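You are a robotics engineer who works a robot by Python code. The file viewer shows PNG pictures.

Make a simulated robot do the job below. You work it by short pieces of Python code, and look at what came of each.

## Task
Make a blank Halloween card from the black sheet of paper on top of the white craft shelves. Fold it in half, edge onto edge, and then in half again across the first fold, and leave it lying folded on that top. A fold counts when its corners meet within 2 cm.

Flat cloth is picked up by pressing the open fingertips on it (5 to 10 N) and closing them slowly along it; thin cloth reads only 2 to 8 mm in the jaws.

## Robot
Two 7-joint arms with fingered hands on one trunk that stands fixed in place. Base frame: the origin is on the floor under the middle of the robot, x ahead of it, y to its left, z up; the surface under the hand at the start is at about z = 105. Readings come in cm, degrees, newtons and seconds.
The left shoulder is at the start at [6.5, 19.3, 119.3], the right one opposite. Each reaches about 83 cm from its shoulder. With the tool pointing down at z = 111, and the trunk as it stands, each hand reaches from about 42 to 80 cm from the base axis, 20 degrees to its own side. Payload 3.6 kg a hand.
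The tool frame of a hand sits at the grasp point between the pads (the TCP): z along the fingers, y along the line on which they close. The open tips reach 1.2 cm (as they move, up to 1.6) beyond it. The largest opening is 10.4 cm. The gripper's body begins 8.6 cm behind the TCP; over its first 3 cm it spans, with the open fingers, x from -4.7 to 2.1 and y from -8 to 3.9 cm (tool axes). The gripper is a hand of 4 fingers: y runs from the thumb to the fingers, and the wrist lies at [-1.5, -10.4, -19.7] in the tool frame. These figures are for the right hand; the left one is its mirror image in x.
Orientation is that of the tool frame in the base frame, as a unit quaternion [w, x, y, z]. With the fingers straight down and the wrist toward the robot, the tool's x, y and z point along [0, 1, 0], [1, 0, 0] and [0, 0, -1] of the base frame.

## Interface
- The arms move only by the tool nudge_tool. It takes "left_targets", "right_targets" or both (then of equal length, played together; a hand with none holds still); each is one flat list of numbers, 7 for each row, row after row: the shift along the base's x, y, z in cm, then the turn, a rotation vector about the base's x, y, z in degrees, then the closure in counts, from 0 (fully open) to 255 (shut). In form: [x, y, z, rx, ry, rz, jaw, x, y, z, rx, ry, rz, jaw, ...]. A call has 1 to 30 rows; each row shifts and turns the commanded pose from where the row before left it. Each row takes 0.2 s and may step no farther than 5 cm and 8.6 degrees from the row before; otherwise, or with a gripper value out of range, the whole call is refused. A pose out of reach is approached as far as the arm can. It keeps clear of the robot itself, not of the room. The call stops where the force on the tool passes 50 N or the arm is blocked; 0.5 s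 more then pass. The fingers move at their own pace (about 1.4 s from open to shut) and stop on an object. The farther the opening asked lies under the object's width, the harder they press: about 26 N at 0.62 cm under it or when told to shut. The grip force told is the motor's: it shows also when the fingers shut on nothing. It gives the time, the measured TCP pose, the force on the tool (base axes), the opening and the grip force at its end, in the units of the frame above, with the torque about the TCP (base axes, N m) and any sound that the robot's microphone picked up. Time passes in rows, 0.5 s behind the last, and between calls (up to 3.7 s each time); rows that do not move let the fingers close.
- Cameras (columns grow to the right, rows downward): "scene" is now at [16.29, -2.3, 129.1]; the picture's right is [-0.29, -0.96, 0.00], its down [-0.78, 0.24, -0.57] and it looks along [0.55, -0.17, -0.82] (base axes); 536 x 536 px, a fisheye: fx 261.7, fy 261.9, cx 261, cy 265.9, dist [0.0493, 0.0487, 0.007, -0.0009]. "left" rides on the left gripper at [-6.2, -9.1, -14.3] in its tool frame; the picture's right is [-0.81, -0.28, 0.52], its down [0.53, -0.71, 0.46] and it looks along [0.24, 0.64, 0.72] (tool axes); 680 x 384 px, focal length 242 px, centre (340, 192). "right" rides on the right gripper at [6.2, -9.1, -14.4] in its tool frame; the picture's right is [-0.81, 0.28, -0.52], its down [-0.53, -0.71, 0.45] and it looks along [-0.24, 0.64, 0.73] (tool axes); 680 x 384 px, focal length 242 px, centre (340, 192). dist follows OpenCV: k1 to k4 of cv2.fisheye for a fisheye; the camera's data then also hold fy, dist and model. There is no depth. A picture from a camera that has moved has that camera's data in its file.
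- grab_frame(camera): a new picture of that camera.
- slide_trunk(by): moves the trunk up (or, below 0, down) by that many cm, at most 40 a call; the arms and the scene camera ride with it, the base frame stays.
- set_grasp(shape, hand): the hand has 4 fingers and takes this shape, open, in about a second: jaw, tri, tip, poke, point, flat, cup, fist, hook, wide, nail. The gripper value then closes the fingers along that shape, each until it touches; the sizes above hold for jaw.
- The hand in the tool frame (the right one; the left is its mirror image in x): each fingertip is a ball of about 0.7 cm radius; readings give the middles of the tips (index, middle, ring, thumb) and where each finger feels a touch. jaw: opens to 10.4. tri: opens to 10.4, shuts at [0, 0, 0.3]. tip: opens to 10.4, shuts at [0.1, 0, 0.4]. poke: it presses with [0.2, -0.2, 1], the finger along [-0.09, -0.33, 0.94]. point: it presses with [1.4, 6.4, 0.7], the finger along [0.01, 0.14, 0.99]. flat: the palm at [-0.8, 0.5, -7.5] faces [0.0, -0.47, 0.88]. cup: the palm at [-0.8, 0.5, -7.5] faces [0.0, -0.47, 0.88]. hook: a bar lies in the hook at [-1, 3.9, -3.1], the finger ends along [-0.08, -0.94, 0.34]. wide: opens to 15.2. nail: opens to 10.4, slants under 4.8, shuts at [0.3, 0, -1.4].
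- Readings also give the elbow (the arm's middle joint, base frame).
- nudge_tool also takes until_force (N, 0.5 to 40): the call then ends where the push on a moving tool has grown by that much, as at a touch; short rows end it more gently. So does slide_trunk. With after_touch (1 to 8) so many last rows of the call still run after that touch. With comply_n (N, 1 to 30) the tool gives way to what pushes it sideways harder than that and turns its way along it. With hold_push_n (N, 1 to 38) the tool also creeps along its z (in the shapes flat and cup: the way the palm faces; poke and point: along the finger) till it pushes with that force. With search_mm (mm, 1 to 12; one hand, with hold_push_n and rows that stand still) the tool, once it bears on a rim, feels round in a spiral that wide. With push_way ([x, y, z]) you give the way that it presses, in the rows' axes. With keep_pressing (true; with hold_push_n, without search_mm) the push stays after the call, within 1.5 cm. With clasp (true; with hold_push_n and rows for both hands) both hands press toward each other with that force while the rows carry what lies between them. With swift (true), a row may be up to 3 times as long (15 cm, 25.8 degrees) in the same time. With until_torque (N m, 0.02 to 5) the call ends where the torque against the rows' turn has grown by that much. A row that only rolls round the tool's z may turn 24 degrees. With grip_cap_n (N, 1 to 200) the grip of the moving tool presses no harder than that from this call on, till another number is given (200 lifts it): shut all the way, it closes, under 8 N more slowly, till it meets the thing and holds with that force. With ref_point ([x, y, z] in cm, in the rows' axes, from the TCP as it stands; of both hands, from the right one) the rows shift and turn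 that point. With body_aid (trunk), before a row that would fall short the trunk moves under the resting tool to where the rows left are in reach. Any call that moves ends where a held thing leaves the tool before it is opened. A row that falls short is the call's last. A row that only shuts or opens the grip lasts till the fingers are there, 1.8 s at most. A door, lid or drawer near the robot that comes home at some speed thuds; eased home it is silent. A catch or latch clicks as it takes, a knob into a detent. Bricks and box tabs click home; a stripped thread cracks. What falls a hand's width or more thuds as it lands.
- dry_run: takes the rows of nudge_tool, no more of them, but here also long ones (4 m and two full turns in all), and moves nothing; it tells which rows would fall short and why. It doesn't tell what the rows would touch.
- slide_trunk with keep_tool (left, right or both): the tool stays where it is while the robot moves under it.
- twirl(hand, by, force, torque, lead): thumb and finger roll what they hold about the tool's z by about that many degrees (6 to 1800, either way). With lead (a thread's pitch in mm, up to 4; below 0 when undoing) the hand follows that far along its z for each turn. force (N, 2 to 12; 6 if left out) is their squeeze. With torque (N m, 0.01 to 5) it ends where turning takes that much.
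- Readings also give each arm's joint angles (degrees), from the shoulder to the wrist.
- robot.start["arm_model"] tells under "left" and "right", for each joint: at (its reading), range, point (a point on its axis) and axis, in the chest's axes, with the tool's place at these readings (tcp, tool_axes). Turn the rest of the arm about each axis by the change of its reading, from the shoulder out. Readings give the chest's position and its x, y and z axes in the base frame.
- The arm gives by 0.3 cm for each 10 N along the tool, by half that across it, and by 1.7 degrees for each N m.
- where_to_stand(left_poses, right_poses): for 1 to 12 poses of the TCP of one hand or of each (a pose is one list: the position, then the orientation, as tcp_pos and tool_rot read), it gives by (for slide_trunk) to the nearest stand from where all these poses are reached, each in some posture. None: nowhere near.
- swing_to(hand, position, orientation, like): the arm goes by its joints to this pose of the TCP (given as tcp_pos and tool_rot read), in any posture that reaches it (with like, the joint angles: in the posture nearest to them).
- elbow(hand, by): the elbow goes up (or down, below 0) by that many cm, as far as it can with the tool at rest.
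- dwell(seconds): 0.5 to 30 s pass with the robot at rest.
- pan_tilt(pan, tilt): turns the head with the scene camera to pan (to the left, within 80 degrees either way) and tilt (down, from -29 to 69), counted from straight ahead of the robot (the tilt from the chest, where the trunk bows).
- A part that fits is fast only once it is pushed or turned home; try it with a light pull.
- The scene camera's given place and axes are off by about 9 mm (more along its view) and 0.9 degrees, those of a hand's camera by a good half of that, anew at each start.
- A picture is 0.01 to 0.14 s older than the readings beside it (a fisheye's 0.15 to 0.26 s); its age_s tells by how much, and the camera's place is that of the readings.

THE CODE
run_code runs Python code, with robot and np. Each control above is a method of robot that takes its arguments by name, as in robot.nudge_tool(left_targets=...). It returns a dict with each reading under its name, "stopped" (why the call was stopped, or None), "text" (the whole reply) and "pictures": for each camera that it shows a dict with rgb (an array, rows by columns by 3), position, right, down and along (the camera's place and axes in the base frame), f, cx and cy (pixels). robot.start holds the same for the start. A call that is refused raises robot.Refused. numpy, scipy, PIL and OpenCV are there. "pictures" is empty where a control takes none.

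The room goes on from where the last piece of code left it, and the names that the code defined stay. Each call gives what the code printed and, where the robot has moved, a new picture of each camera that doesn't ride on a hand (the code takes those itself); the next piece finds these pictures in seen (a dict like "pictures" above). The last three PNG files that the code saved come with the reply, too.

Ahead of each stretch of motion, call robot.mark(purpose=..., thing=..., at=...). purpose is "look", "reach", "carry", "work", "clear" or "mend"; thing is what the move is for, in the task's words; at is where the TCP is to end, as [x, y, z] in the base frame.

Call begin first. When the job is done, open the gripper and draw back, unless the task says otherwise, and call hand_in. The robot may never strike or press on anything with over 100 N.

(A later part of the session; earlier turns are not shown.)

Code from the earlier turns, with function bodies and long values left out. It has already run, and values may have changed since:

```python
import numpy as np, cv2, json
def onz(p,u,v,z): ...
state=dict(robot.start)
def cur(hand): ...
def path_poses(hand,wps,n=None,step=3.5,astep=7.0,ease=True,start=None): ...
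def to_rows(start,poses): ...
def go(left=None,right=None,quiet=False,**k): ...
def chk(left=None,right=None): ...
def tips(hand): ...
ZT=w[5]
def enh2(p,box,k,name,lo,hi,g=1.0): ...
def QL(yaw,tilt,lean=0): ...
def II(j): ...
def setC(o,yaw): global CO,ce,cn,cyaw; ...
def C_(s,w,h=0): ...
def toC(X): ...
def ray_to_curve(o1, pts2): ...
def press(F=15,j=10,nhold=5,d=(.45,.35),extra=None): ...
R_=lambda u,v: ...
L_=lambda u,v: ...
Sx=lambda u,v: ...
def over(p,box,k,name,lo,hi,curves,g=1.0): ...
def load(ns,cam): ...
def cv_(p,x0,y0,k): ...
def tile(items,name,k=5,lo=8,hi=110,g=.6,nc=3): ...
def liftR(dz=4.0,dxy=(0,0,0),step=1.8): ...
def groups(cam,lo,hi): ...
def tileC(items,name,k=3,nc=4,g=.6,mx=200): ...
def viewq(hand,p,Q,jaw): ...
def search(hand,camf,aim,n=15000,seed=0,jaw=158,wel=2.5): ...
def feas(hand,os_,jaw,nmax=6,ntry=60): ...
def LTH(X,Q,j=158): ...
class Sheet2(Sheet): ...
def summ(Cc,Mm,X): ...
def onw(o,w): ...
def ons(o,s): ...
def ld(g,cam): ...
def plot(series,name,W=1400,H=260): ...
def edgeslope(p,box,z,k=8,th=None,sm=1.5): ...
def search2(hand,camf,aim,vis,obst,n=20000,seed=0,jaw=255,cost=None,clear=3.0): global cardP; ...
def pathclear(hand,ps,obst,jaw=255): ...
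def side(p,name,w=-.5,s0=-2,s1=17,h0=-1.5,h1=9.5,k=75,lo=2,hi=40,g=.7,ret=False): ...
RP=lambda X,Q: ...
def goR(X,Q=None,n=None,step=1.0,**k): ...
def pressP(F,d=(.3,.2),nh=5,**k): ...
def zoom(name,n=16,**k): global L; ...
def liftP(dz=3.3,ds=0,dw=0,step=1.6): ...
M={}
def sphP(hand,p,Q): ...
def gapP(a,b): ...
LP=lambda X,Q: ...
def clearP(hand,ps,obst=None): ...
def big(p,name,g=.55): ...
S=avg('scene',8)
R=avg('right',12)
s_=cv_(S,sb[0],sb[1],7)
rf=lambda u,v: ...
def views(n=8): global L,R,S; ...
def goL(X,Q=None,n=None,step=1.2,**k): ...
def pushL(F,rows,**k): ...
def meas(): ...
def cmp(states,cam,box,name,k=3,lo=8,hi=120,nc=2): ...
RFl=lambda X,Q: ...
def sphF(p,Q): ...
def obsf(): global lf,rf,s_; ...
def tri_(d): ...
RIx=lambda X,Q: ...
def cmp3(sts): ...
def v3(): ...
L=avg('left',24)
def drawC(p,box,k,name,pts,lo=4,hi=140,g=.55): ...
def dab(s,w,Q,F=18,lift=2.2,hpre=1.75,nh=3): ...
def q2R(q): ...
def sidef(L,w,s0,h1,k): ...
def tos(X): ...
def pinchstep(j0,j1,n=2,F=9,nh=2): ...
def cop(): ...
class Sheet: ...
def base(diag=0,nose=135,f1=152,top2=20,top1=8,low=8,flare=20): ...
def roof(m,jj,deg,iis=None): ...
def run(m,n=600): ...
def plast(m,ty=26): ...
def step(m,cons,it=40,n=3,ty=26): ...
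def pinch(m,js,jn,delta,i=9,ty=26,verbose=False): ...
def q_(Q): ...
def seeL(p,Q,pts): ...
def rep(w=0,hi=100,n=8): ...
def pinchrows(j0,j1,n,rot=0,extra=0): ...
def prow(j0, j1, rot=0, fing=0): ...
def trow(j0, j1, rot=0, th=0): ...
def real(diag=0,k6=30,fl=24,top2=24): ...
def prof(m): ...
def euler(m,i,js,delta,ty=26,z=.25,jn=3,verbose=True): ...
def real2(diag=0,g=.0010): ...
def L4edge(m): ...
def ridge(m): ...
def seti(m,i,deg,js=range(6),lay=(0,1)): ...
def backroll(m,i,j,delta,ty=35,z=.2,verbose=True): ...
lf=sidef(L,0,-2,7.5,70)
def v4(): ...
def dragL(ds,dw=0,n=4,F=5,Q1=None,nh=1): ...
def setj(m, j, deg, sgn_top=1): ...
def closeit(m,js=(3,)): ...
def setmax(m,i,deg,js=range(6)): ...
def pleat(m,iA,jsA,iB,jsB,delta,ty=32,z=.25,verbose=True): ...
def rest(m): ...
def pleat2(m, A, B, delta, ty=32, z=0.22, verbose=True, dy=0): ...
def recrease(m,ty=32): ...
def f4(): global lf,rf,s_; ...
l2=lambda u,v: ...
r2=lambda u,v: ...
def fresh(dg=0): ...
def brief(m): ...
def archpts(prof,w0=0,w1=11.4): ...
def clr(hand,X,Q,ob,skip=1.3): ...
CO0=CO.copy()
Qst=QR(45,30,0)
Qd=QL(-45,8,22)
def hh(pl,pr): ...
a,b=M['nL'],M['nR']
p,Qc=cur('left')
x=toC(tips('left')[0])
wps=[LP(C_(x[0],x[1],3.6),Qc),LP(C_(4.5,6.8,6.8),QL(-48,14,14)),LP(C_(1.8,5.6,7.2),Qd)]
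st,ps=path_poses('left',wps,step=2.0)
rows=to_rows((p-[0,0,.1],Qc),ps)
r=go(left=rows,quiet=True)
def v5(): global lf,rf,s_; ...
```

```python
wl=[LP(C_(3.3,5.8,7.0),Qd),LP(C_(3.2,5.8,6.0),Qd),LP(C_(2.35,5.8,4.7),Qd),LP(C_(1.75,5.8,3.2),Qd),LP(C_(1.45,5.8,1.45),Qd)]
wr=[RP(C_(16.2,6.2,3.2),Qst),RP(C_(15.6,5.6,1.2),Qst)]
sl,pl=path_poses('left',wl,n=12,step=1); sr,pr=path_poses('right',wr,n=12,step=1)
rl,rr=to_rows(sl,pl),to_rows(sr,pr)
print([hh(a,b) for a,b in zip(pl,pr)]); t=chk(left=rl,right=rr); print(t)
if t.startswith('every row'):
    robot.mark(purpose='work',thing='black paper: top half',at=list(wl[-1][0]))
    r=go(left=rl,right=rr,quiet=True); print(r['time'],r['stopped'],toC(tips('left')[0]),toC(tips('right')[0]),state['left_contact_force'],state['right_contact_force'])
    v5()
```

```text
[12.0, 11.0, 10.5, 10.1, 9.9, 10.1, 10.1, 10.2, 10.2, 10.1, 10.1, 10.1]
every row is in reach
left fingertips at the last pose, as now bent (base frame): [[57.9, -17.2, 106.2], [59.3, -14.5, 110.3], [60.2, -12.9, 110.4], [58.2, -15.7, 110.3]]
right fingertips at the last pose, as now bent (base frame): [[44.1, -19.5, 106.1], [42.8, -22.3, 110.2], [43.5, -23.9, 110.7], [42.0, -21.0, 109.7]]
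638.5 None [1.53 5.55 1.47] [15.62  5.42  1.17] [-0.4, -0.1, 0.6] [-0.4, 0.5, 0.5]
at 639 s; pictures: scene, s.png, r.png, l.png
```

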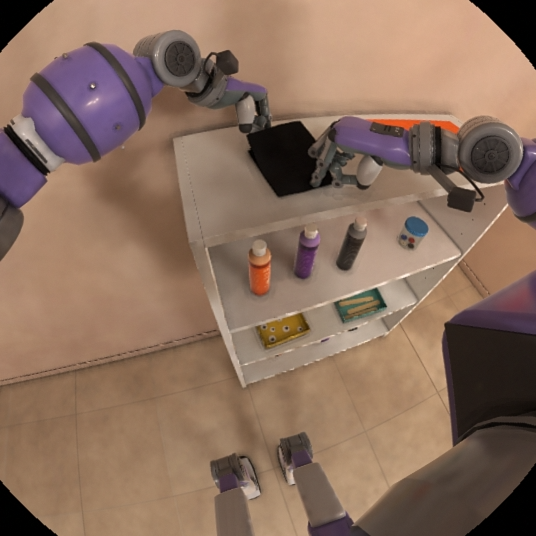

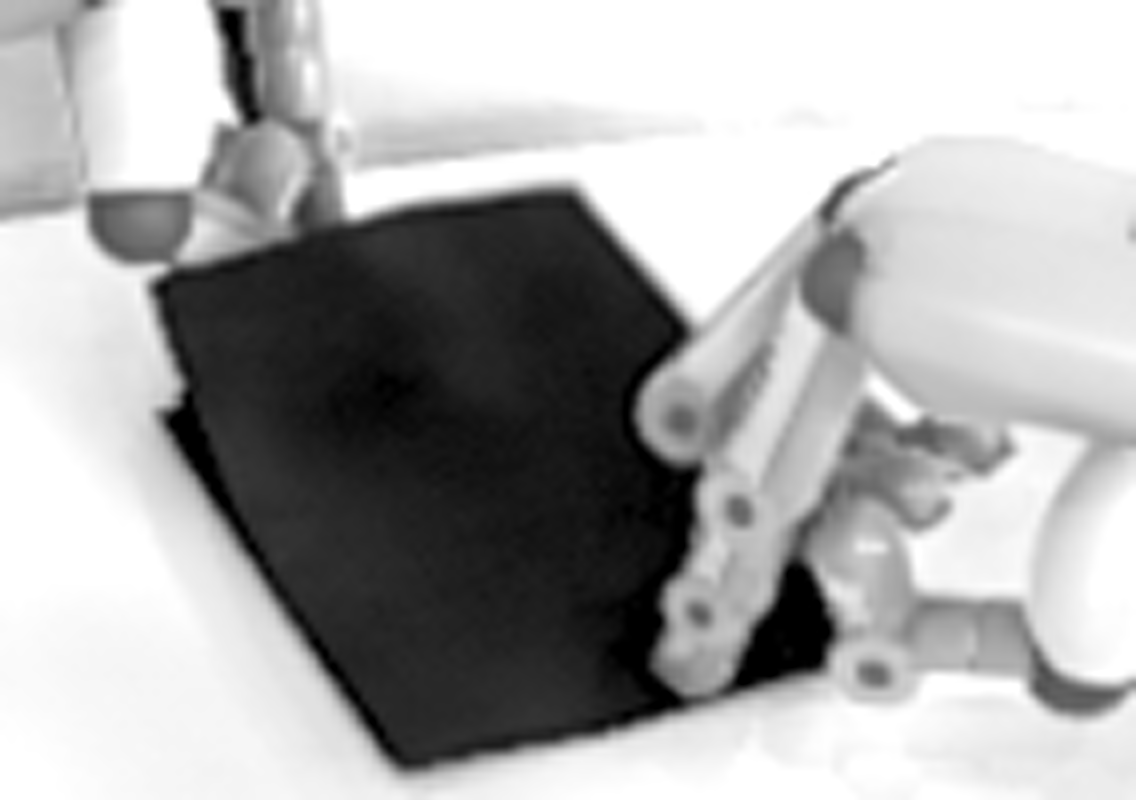

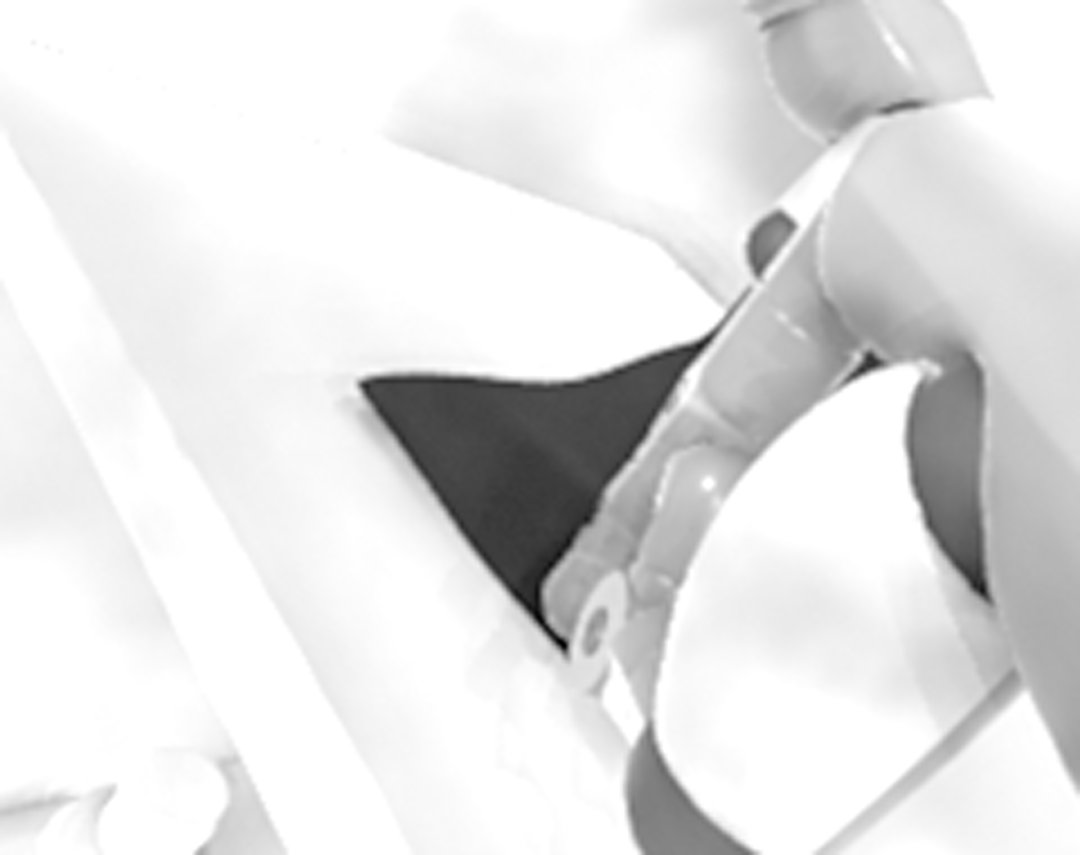

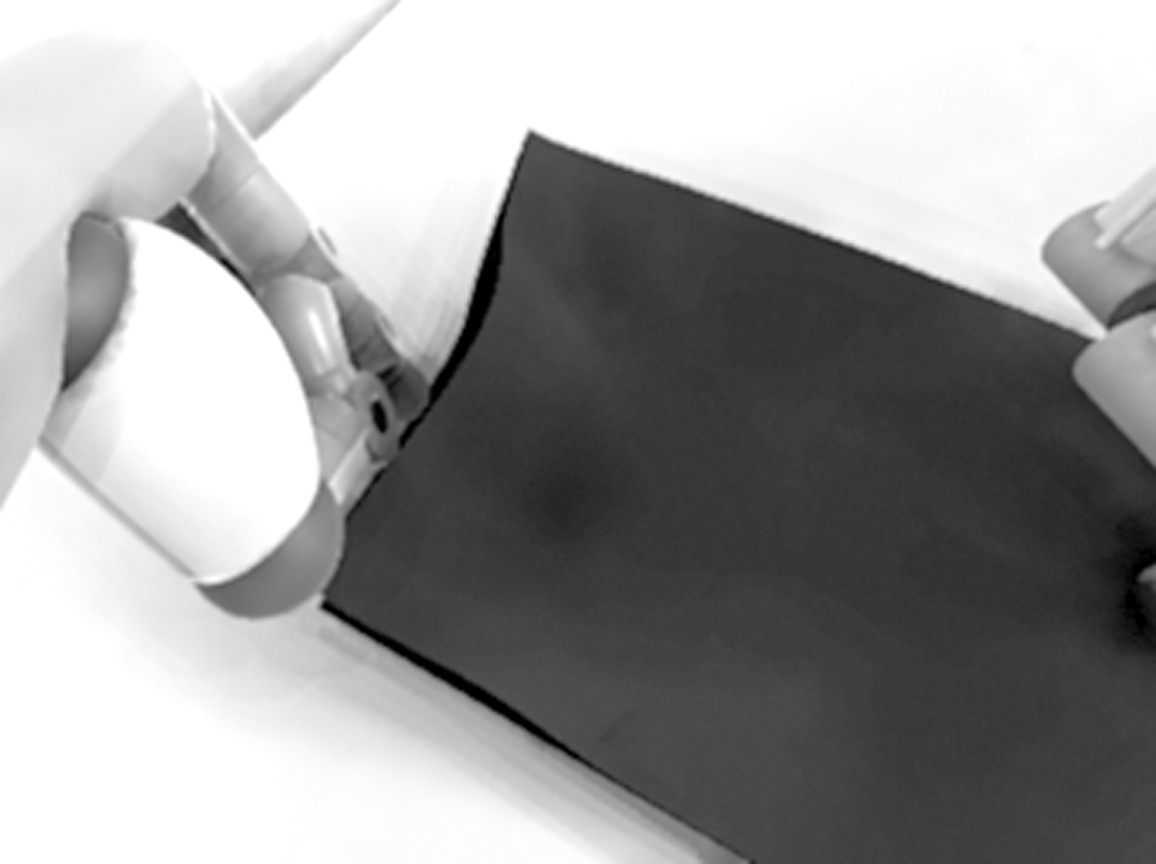

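```python
tri_({'rT':(s_(575,187),lf(530,131)),'c4':(s_(152,287),lf(327,598)),'nL':(s_(402,770),rf(358,383)),'c1':(s_(160,415),lf(321,607))})
print([toC(onz(*s_(u,v),ZT+h)).tolist() for (u,v) in ((600,735),(700,700),(825,668)) for h in (.2,.6)])
print([toC(onz(*rf(u,v),ZT+h)).tolist() for (u,v) in ((465,540),(565,652)) for h in (.2,.6)])
big(L,'l.png'); big(R,'r.png')
```

```text
rT [ 57.02 -22.5  109.45] [ 3.4  10.76  4.67] [0.16, 0.16]
c4 [ 55.1  -12.2  109.22] [3.41 0.28 4.45] [0.01, 0.01]
nL [ 43.35 -13.37 105.22] [15.17 -0.7   0.45] [0.01, 0.01]
c1 [ 57.12 -12.75 105.01] [1.52 1.19 0.24] [0.03, 0.03]
[[15.73, 3.23, 0.2], [16.13, 2.9, 0.6], [15.68, 5.57, 0.2], [16.09, 5.2, 0.6], [15.91, 8.46, 0.2], [16.31, 8.04, 0.6]]
[[15.6, 3.14, 0.2], [16.25, 3.39, 0.6], [15.58, 5.8, 0.2], [16.24, 5.94, 0.6]]
at 639 s; pictures: l.png, r.png
```

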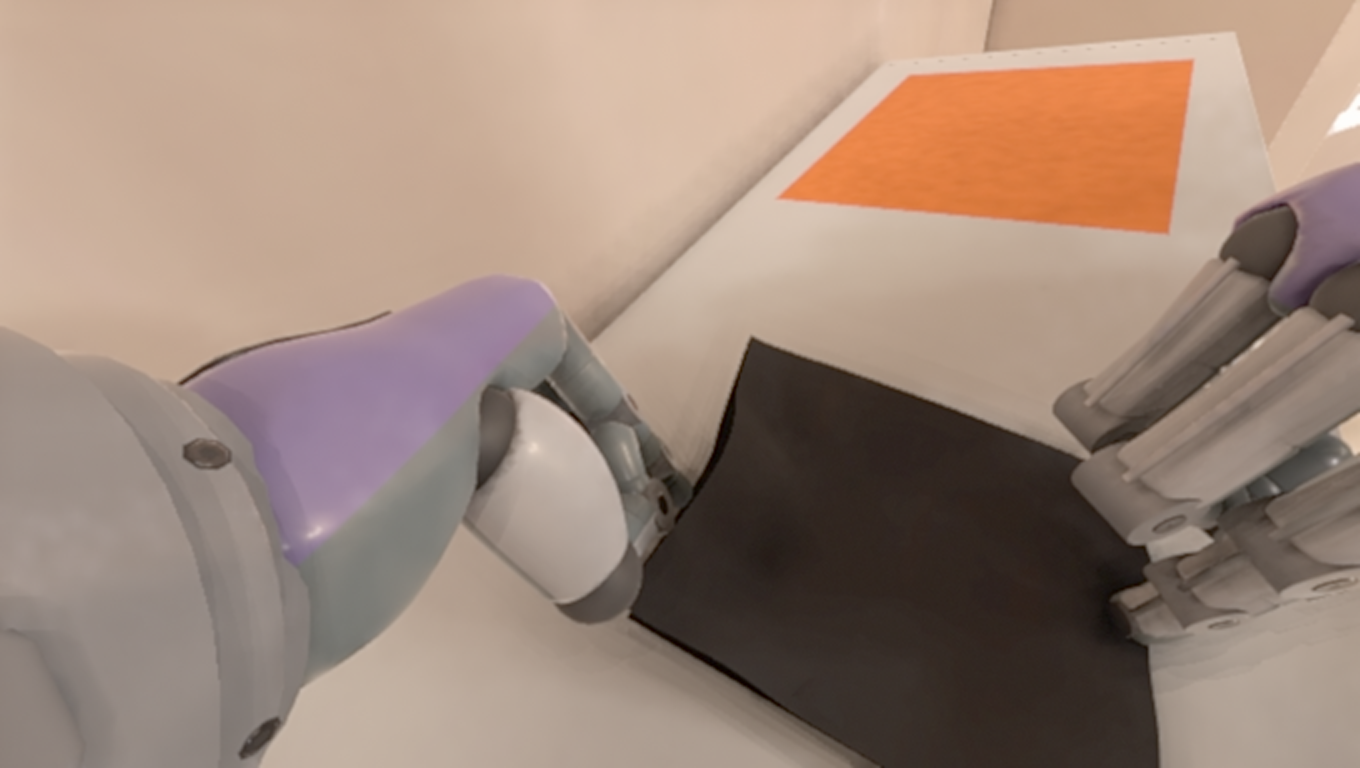

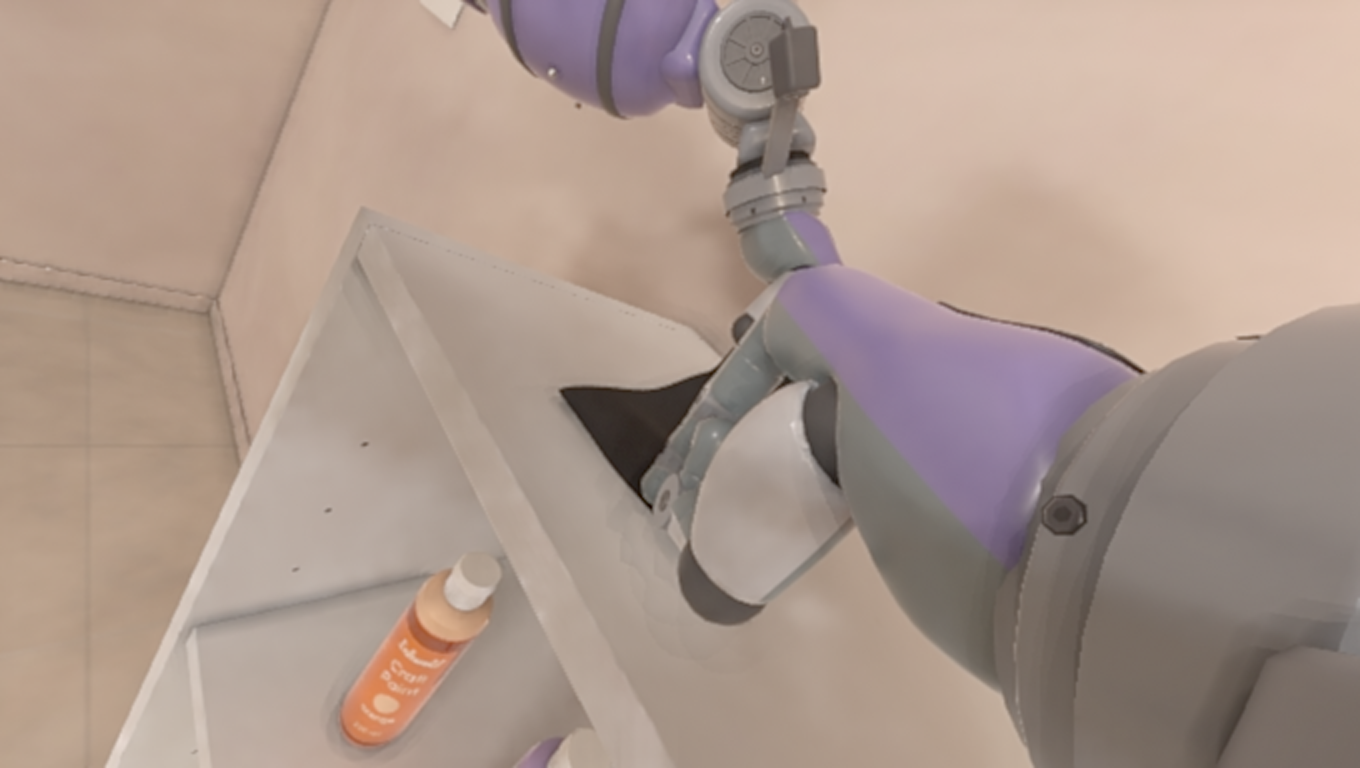

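```python
robot.mark(purpose='mend',thing='black paper: pin the second fold',at=list(RP(C_(14.85,5.5,.85),Qst)[0]))
st,ps=path_poses('right',[RP(C_(15.2,5.5,1.6),Qst),RP(C_(14.85,5.5,1.25),Qst)],n=3)
go(right=to_rows(st,ps),quiet=True); pressP(5,d=(.25,.15),nh=3)
wl=[LP(C_(1.4,5.6,4.5),Qd),LP(C_(2.6,5.7,7.3),Qd),LP(C_(5.3,5.8,7.0),Qd),LP(C_(5.4,5.8,5.4),Qd),LP(C_(4.4,5.8,4.0),Qd),LP(C_(3.6,5.8,2.5),Qd),LP(C_(3.15,5.8,1.35),Qd)]
sl,pl=path_poses('left',wl,step=1.3)
robot.mark(purpose='mend',thing='black paper: lay the top half down',at=list(wl[-1][0]))
r=go(left=to_rows(sl,pl),quiet=True); print(r['time'],r['stopped'],toC(tips('left')[0]),toC(tips('right')[0]),state['left_contact_force'],state['right_contact_force'])
v5()
```

```text
641.2 None [-0.19, -0.41, 3.55] [-0.1, -0.8, -0.1] [14.43  5.3   0.92]
644.7 None [3.38 5.8  1.34] [14.72  5.45  0.93] [-0.5, -0.2, -0.1] [-1.4, -1.5, 3.8]
at 645 s; pictures: scene, s.png, r.png, l.png
```

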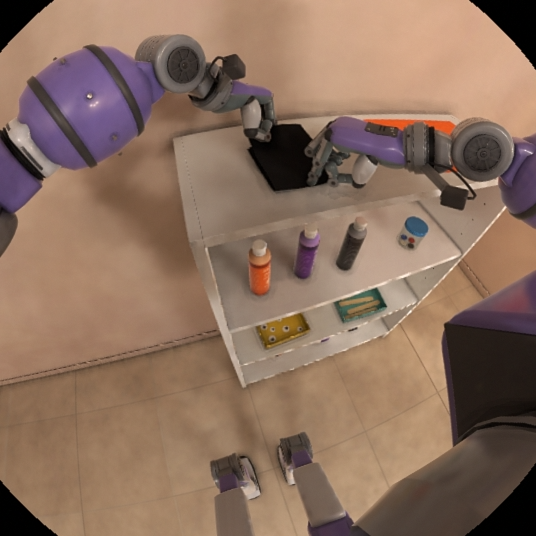

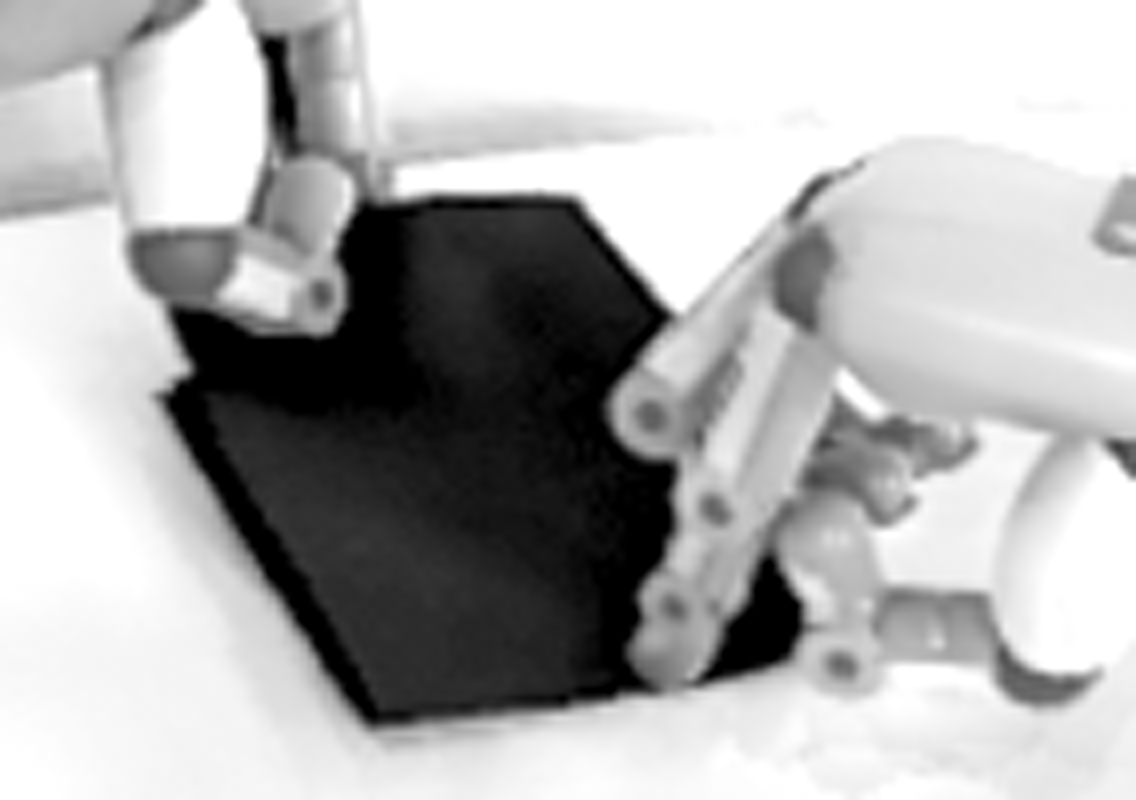

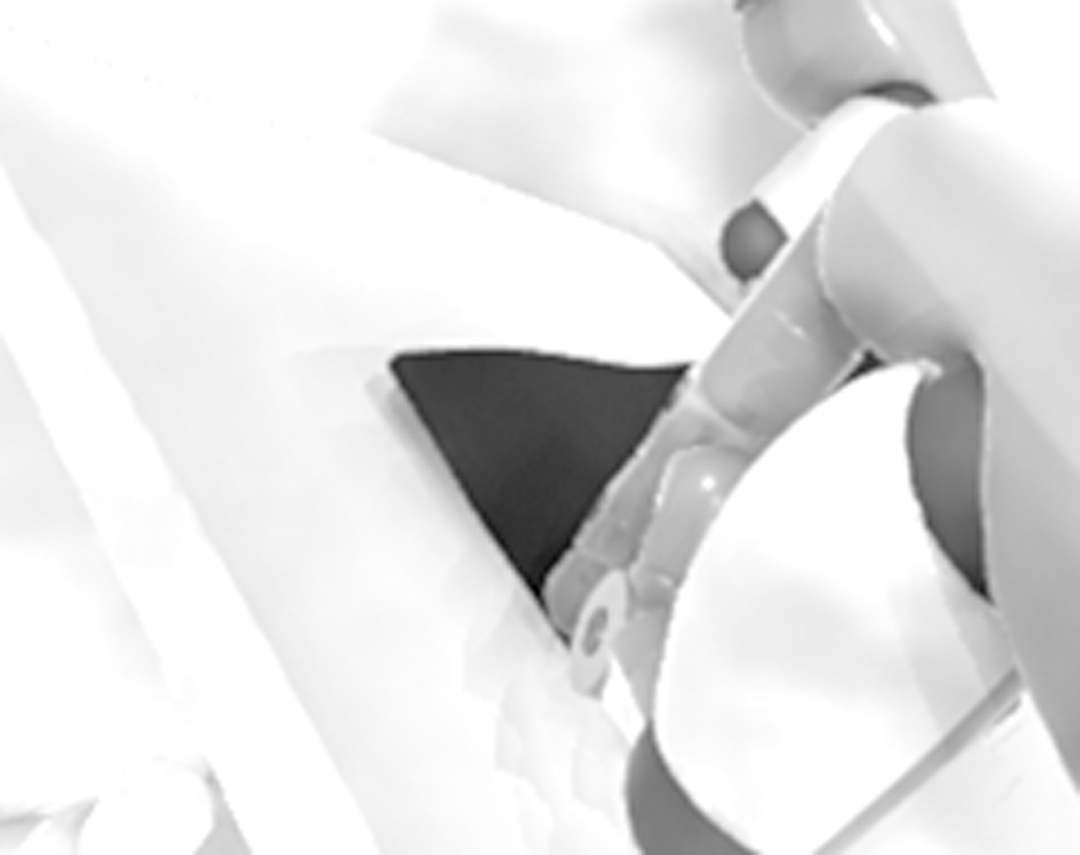

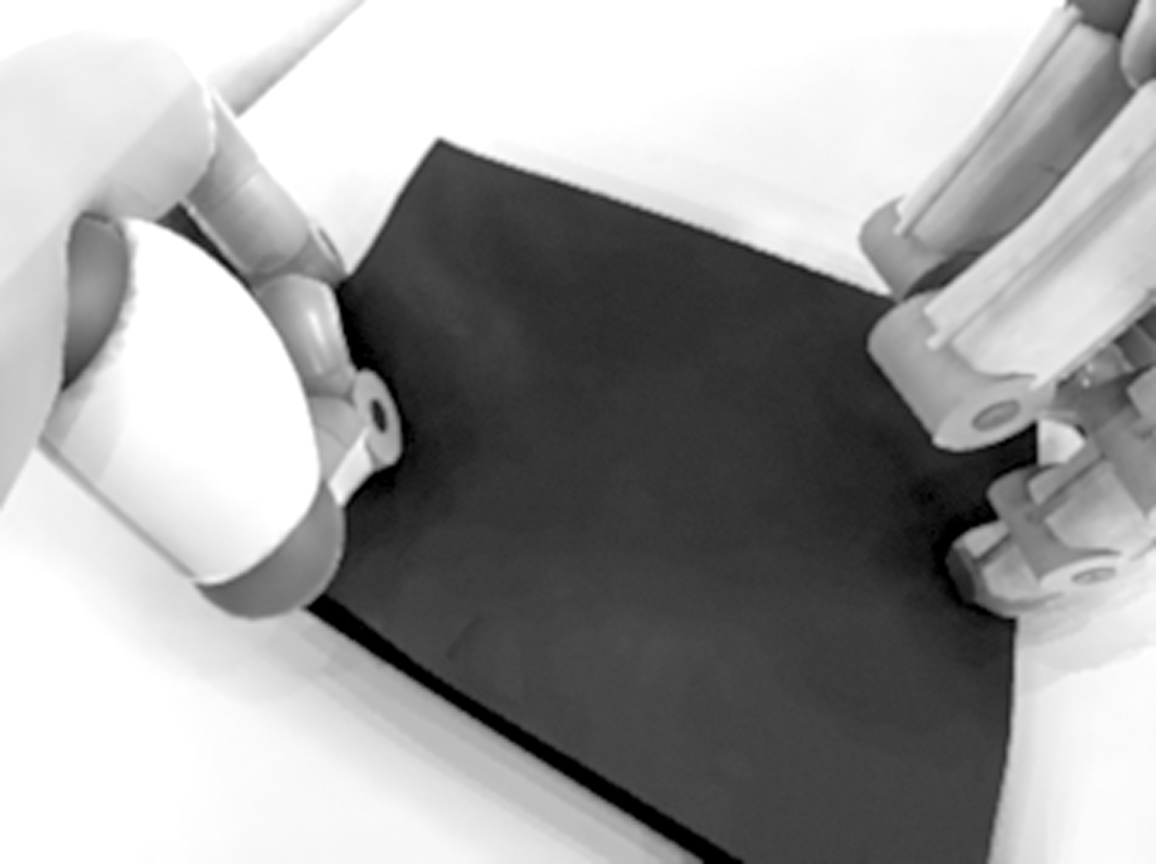

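```python
tri_({'rT':(s_(580,200),lf(440,139)),'nL':(s_(373,725),rf(390,358)),'c1':(s_(158,398),lf(303,608))})
print([l for l in state['text'].split('\n') if 'touch' in l]); print([toC(t).tolist() for t in tips('left')])
print([toC(onz(*lf(345,283),ZT+h)).tolist() for h in (3,4,5)])
print([toC(onz(*s_(390,200),ZT+h)).tolist() for h in (3,4,5)])
C,Rr=sphP('left',*cur('left')); print([(toC(c).tolist(),r) for c,r in zip(C[:15],Rr)])
drawC(S,(236,110,306,160),15,'s.png',[(c,'red') for c in C[:15]],4,90,.55)
drawC(L,(280,160,380,320),6,'l.png',[(c,'red') for c in C[:15]],2,90,.55)
```

```text
rT [ 58.   -23.03 108.49] [ 2.53 11.46  3.72] [0.02, 0.02]
nL [ 44.44 -13.21 105.57] [14.08 -0.67  0.8 ] [0.11, 0.11]
c1 [ 54.87 -12.38 106.72] [3.67 0.42 1.95] [0.2, 0.2]
[]
[[3.38, 5.8, 1.34], [1.63, 3.49, 5.45], [0.41, 2.07, 5.6], [2.9, 4.38, 5.4]]
[[1.75, 7.03, 3.0], [2.42, 6.28, 4.0], [3.08, 5.54, 5.0]]
[[-0.72, 8.41, 3.0], [1.19, 7.23, 4.0], [3.1, 6.06, 5.0]]
[([3.2, 6.22, 1.27], np.float64(0.8)), ([2.51, 6.18, 3.18], np.float64(0.9)), ([1.6, 6.21, 5.69], np.float64(0.95)), ([0.89, 5.93, 7.92], np.float64(0.9)), ([0.16, 5.63, 10.14], np.float64(1.2)), ([1.65, 3.63, 5.19], np.float64(0.8)), ([-0.36, 5.95, 5.12], np.float64(1.0)), ([1.32, 4.61, 4.07], np.float64(0.9)), ([0.47, 2.17, 5.18], np.float64(0.8)), ([-1.94, 4.56, 4.68], np.float64(1.0)), ([-0.08, 3.32, 3.93], np.float64(0.9)), ([-3.22, 3.32, 8.5], np.float64(1.2)), ([3.19, 4.88, 5.45], np.float64(0.8)), ([4.76, 3.44, 4.82], np.float64(1.0)), ([5.02, 0.84, 7.12], np.float64(1.3))]
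at 645 s; pictures: s.png, l.png
```

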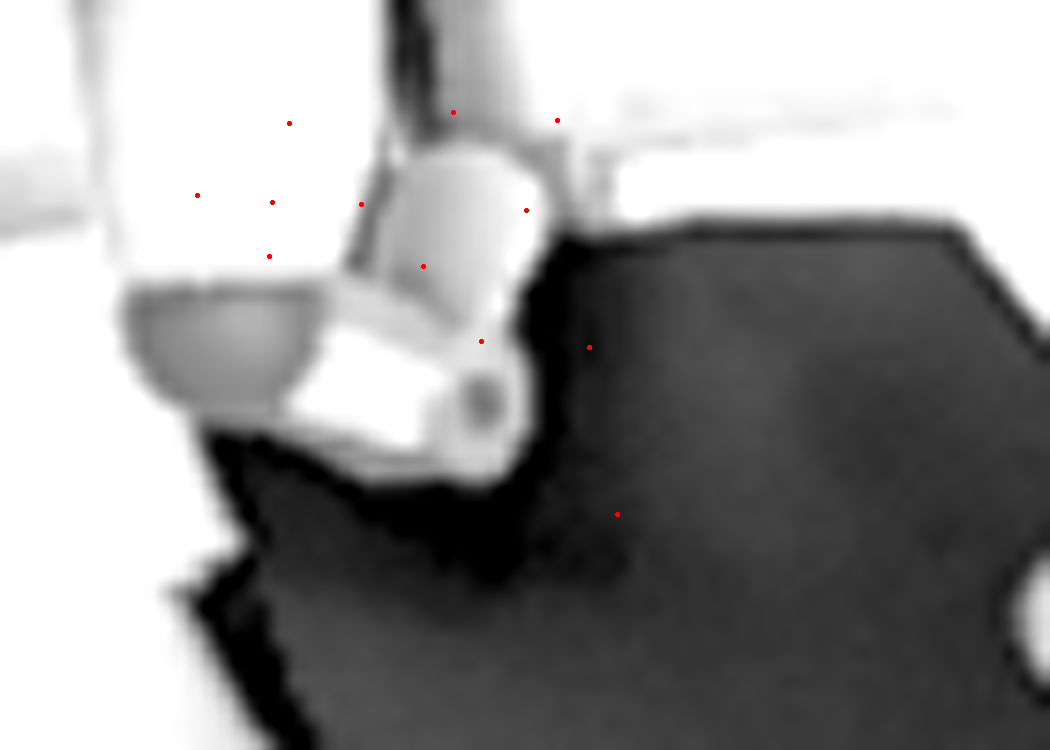

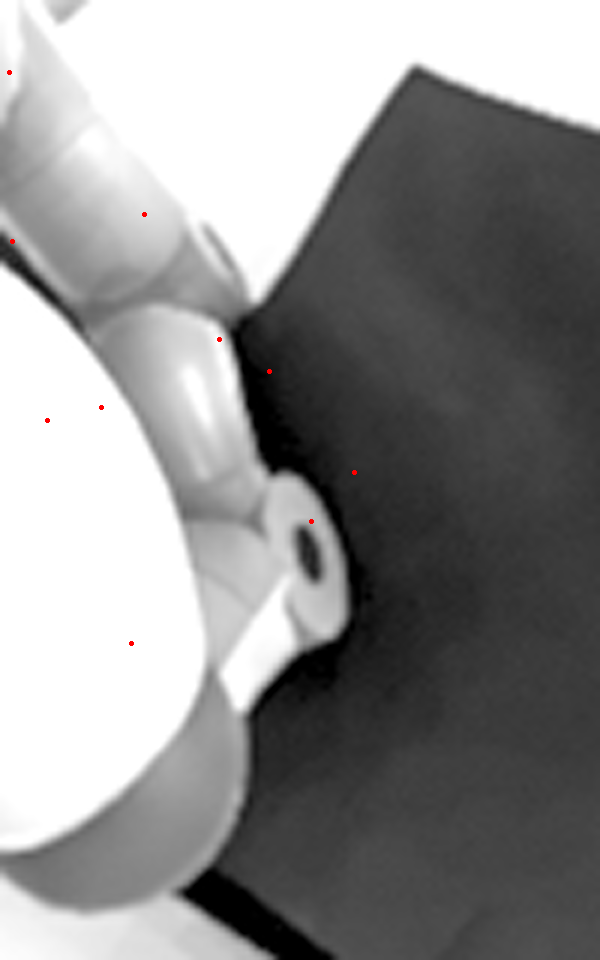

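```python
print([toC(onz(*s_(u,v),ZT+h)).tolist() for (u,v) in ((500,712),(640,692),(790,662)) for h in (.2,)])
print([toC(onz(*lf(u,v),ZT+h)).tolist() for (u,v) in ((1038,440),(1015,625),(1005,740),(992,860)) for h in (.2,)])
print([toC(onz(*rf(u,v),ZT+h)).tolist() for (u,v) in ((470,500),(540,600),(568,648)) for h in (.2,)])
pts=[(tips('right')[0],'red'),(tips('right')[0]-[0,0,.75],'blue')]
drawC(L,(470,230,560,350),9,'l.png',pts,2,110,.55); drawC(S,(290,165,335,200),22,'s.png',pts,4,110,.55)
```

```text
[[14.33, 1.94, 0.2], [14.99, 4.67, 0.2], [15.48, 7.94, 0.2]]
[[15.49, 8.47, 0.2], [14.89, 4.71, 0.2], [14.65, 2.86, 0.2], [14.4, 1.19, 0.2]]
[[14.17, 2.51, 0.2], [14.68, 4.87, 0.2], [15.04, 5.86, 0.2]]
at 645 s; pictures: l.png, s.png
```

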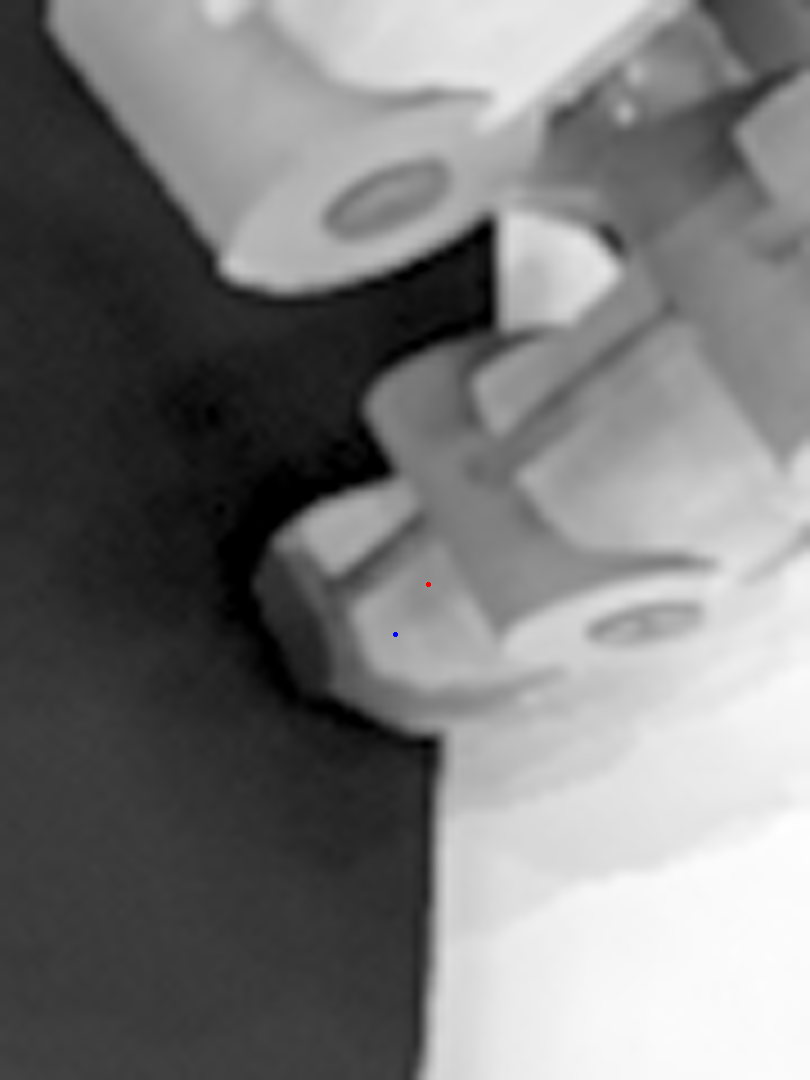

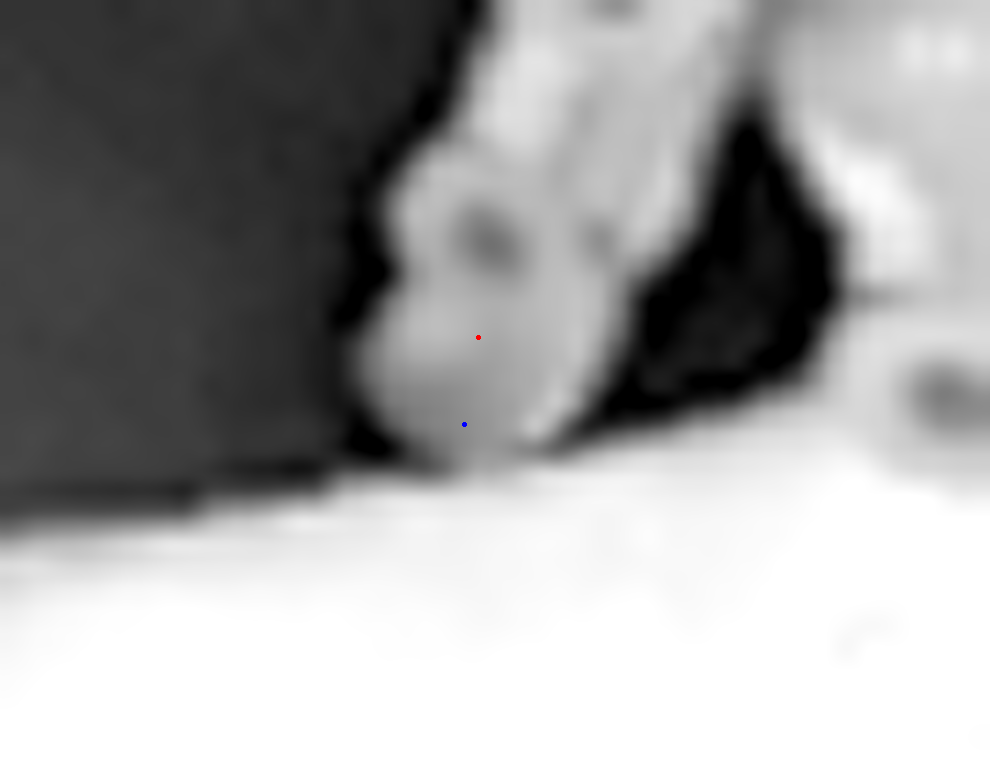

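```python
wl=[LP(C_(1.6,6.0,4.0),Qd),LP(C_(.8,6.1,7.5),Qd),LP(C_(2.5,6.1,9.3),Qd),LP(C_(5.8,6.0,8.2),Qd)]
sl,pl=path_poses('left',wl,step=2.0); print([hh(a,cur('right')) for a in pl])
robot.mark(purpose='mend',thing='black paper: come over the top half again',at=list(wl[-1][0]))
r=go(left=to_rows(sl,pl),quiet=True); print(r['time'],r['stopped'],toC(tips('left')[0]),toC(tips('right')[0]),state['left_contact_force'],state['right_contact_force'])
v5()
```

```text
[8.1, 8.7, 9.3, 10.1, 10.5, 9.5, 8.3, 7.1, 5.9]
646.9 None [5.78 5.87 8.22] [14.72  5.45  0.93] [-0.1, -0.2, -0.5] [0.1, 0.5, 4.2]
at 647 s; pictures: scene, s.png, r.png, l.png
```

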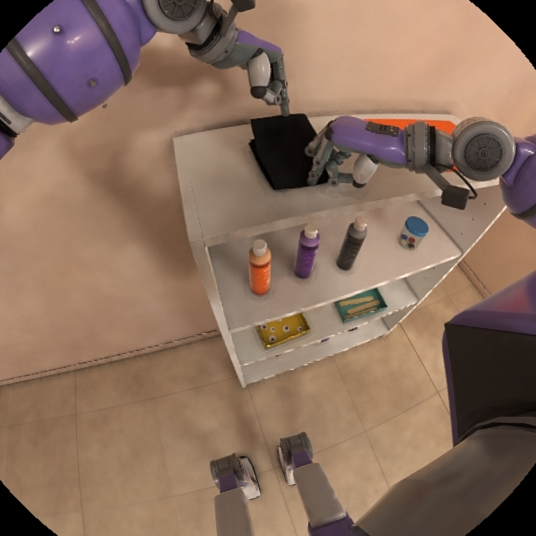

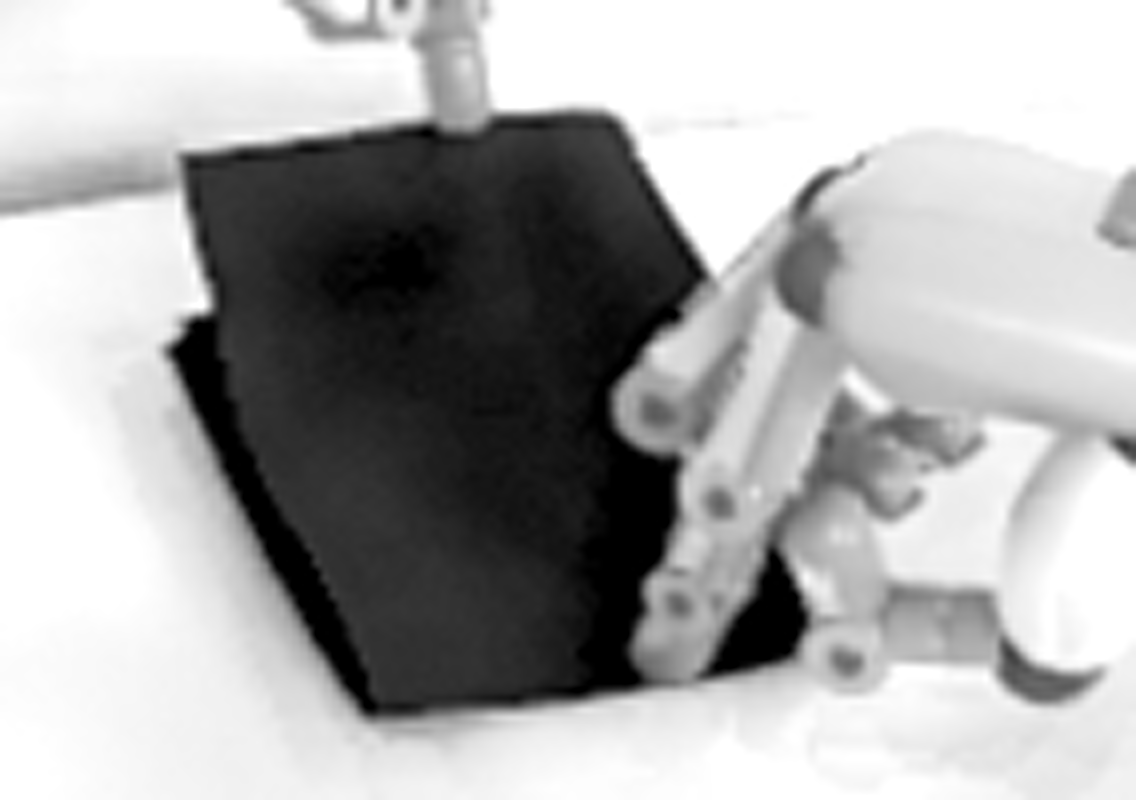

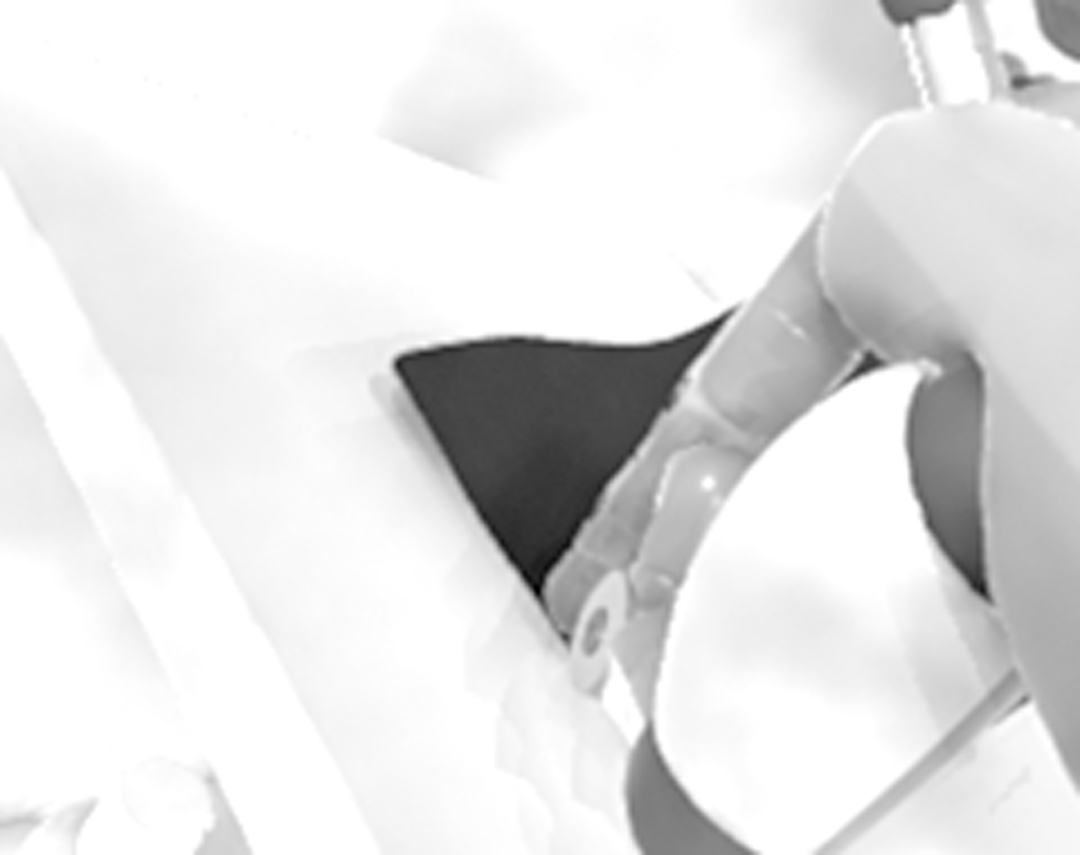

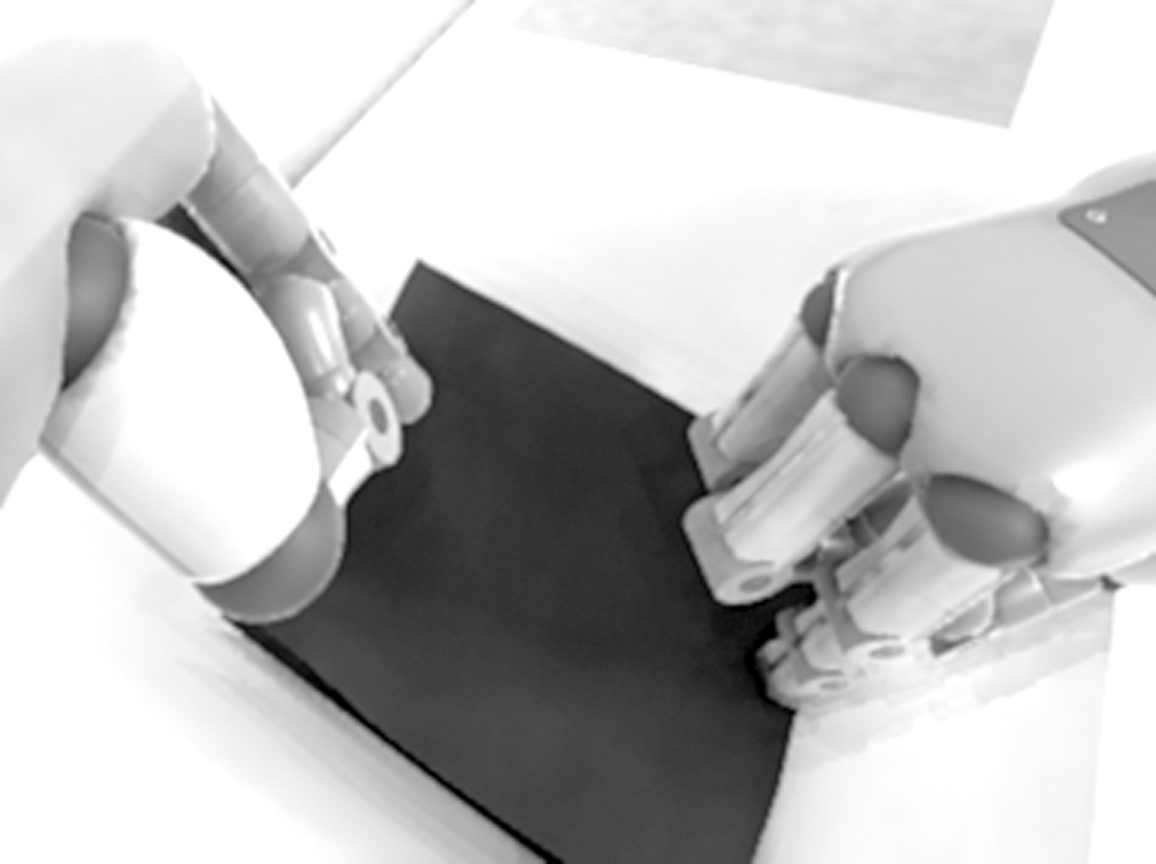

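```python
tri_({'rT':(s_(617,116),lf(417,261)),'nL':(s_(368,712),rf(393,358))})
print([toC(onz(*s_(181,156),ZT+h)).tolist() for h in (5,6,7)])
print([toC(onz(*s_(420,122),ZT+h)).tolist() for h in (5,6,7)])
```

```text
rT [ 56.91 -23.11 110.85] [ 3.61 11.34  6.08] [0.07, 0.07]
nL [ 44.61 -13.16 105.58] [13.9  -0.69  0.81] [0.05, 0.05]
[[-0.92, 3.12, 5.0], [1.21, 2.09, 6.0], [3.33, 1.06, 7.0]]
[[-0.13, 8.75, 5.0], [1.95, 7.43, 6.0], [4.04, 6.11, 7.0]]
at 647 s; pictures: none, as the robot has not moved
```

```python
wl=[LP(C_(6.3,5.9,6.0),Qd),LP(C_(5.6,5.9,4.2),Qd),LP(C_(4.5,5.9,2.5),Qd),LP(C_(3.6,6.0,1.3),Qd)]
sl,pl=path_poses('left',wl,step=1.1); print([hh(a,cur('right')) for a in pl])
robot.mark(purpose='work',thing='black paper: lay the top half down',at=list(wl[-1][0]))
r=go(left=to_rows(sl,pl),quiet=True); print(r['time'],r['stopped'],toC(tips('left')[0]),toC(tips('right')[0]),state['left_contact_force'],state['right_contact_force'])
v5()
```

```text
[5.7, 5.4, 5.3, 5.4, 5.5, 5.7, 6.1, 6.5, 6.9, 7.3]
649.4 None [3.63 5.86 1.11] [14.71  5.44  0.93] [-1.2, 0.4, 0.4] [-0.3, 0.2, 5.2]
at 649 s; pictures: scene, s.png, r.png, l.png
```

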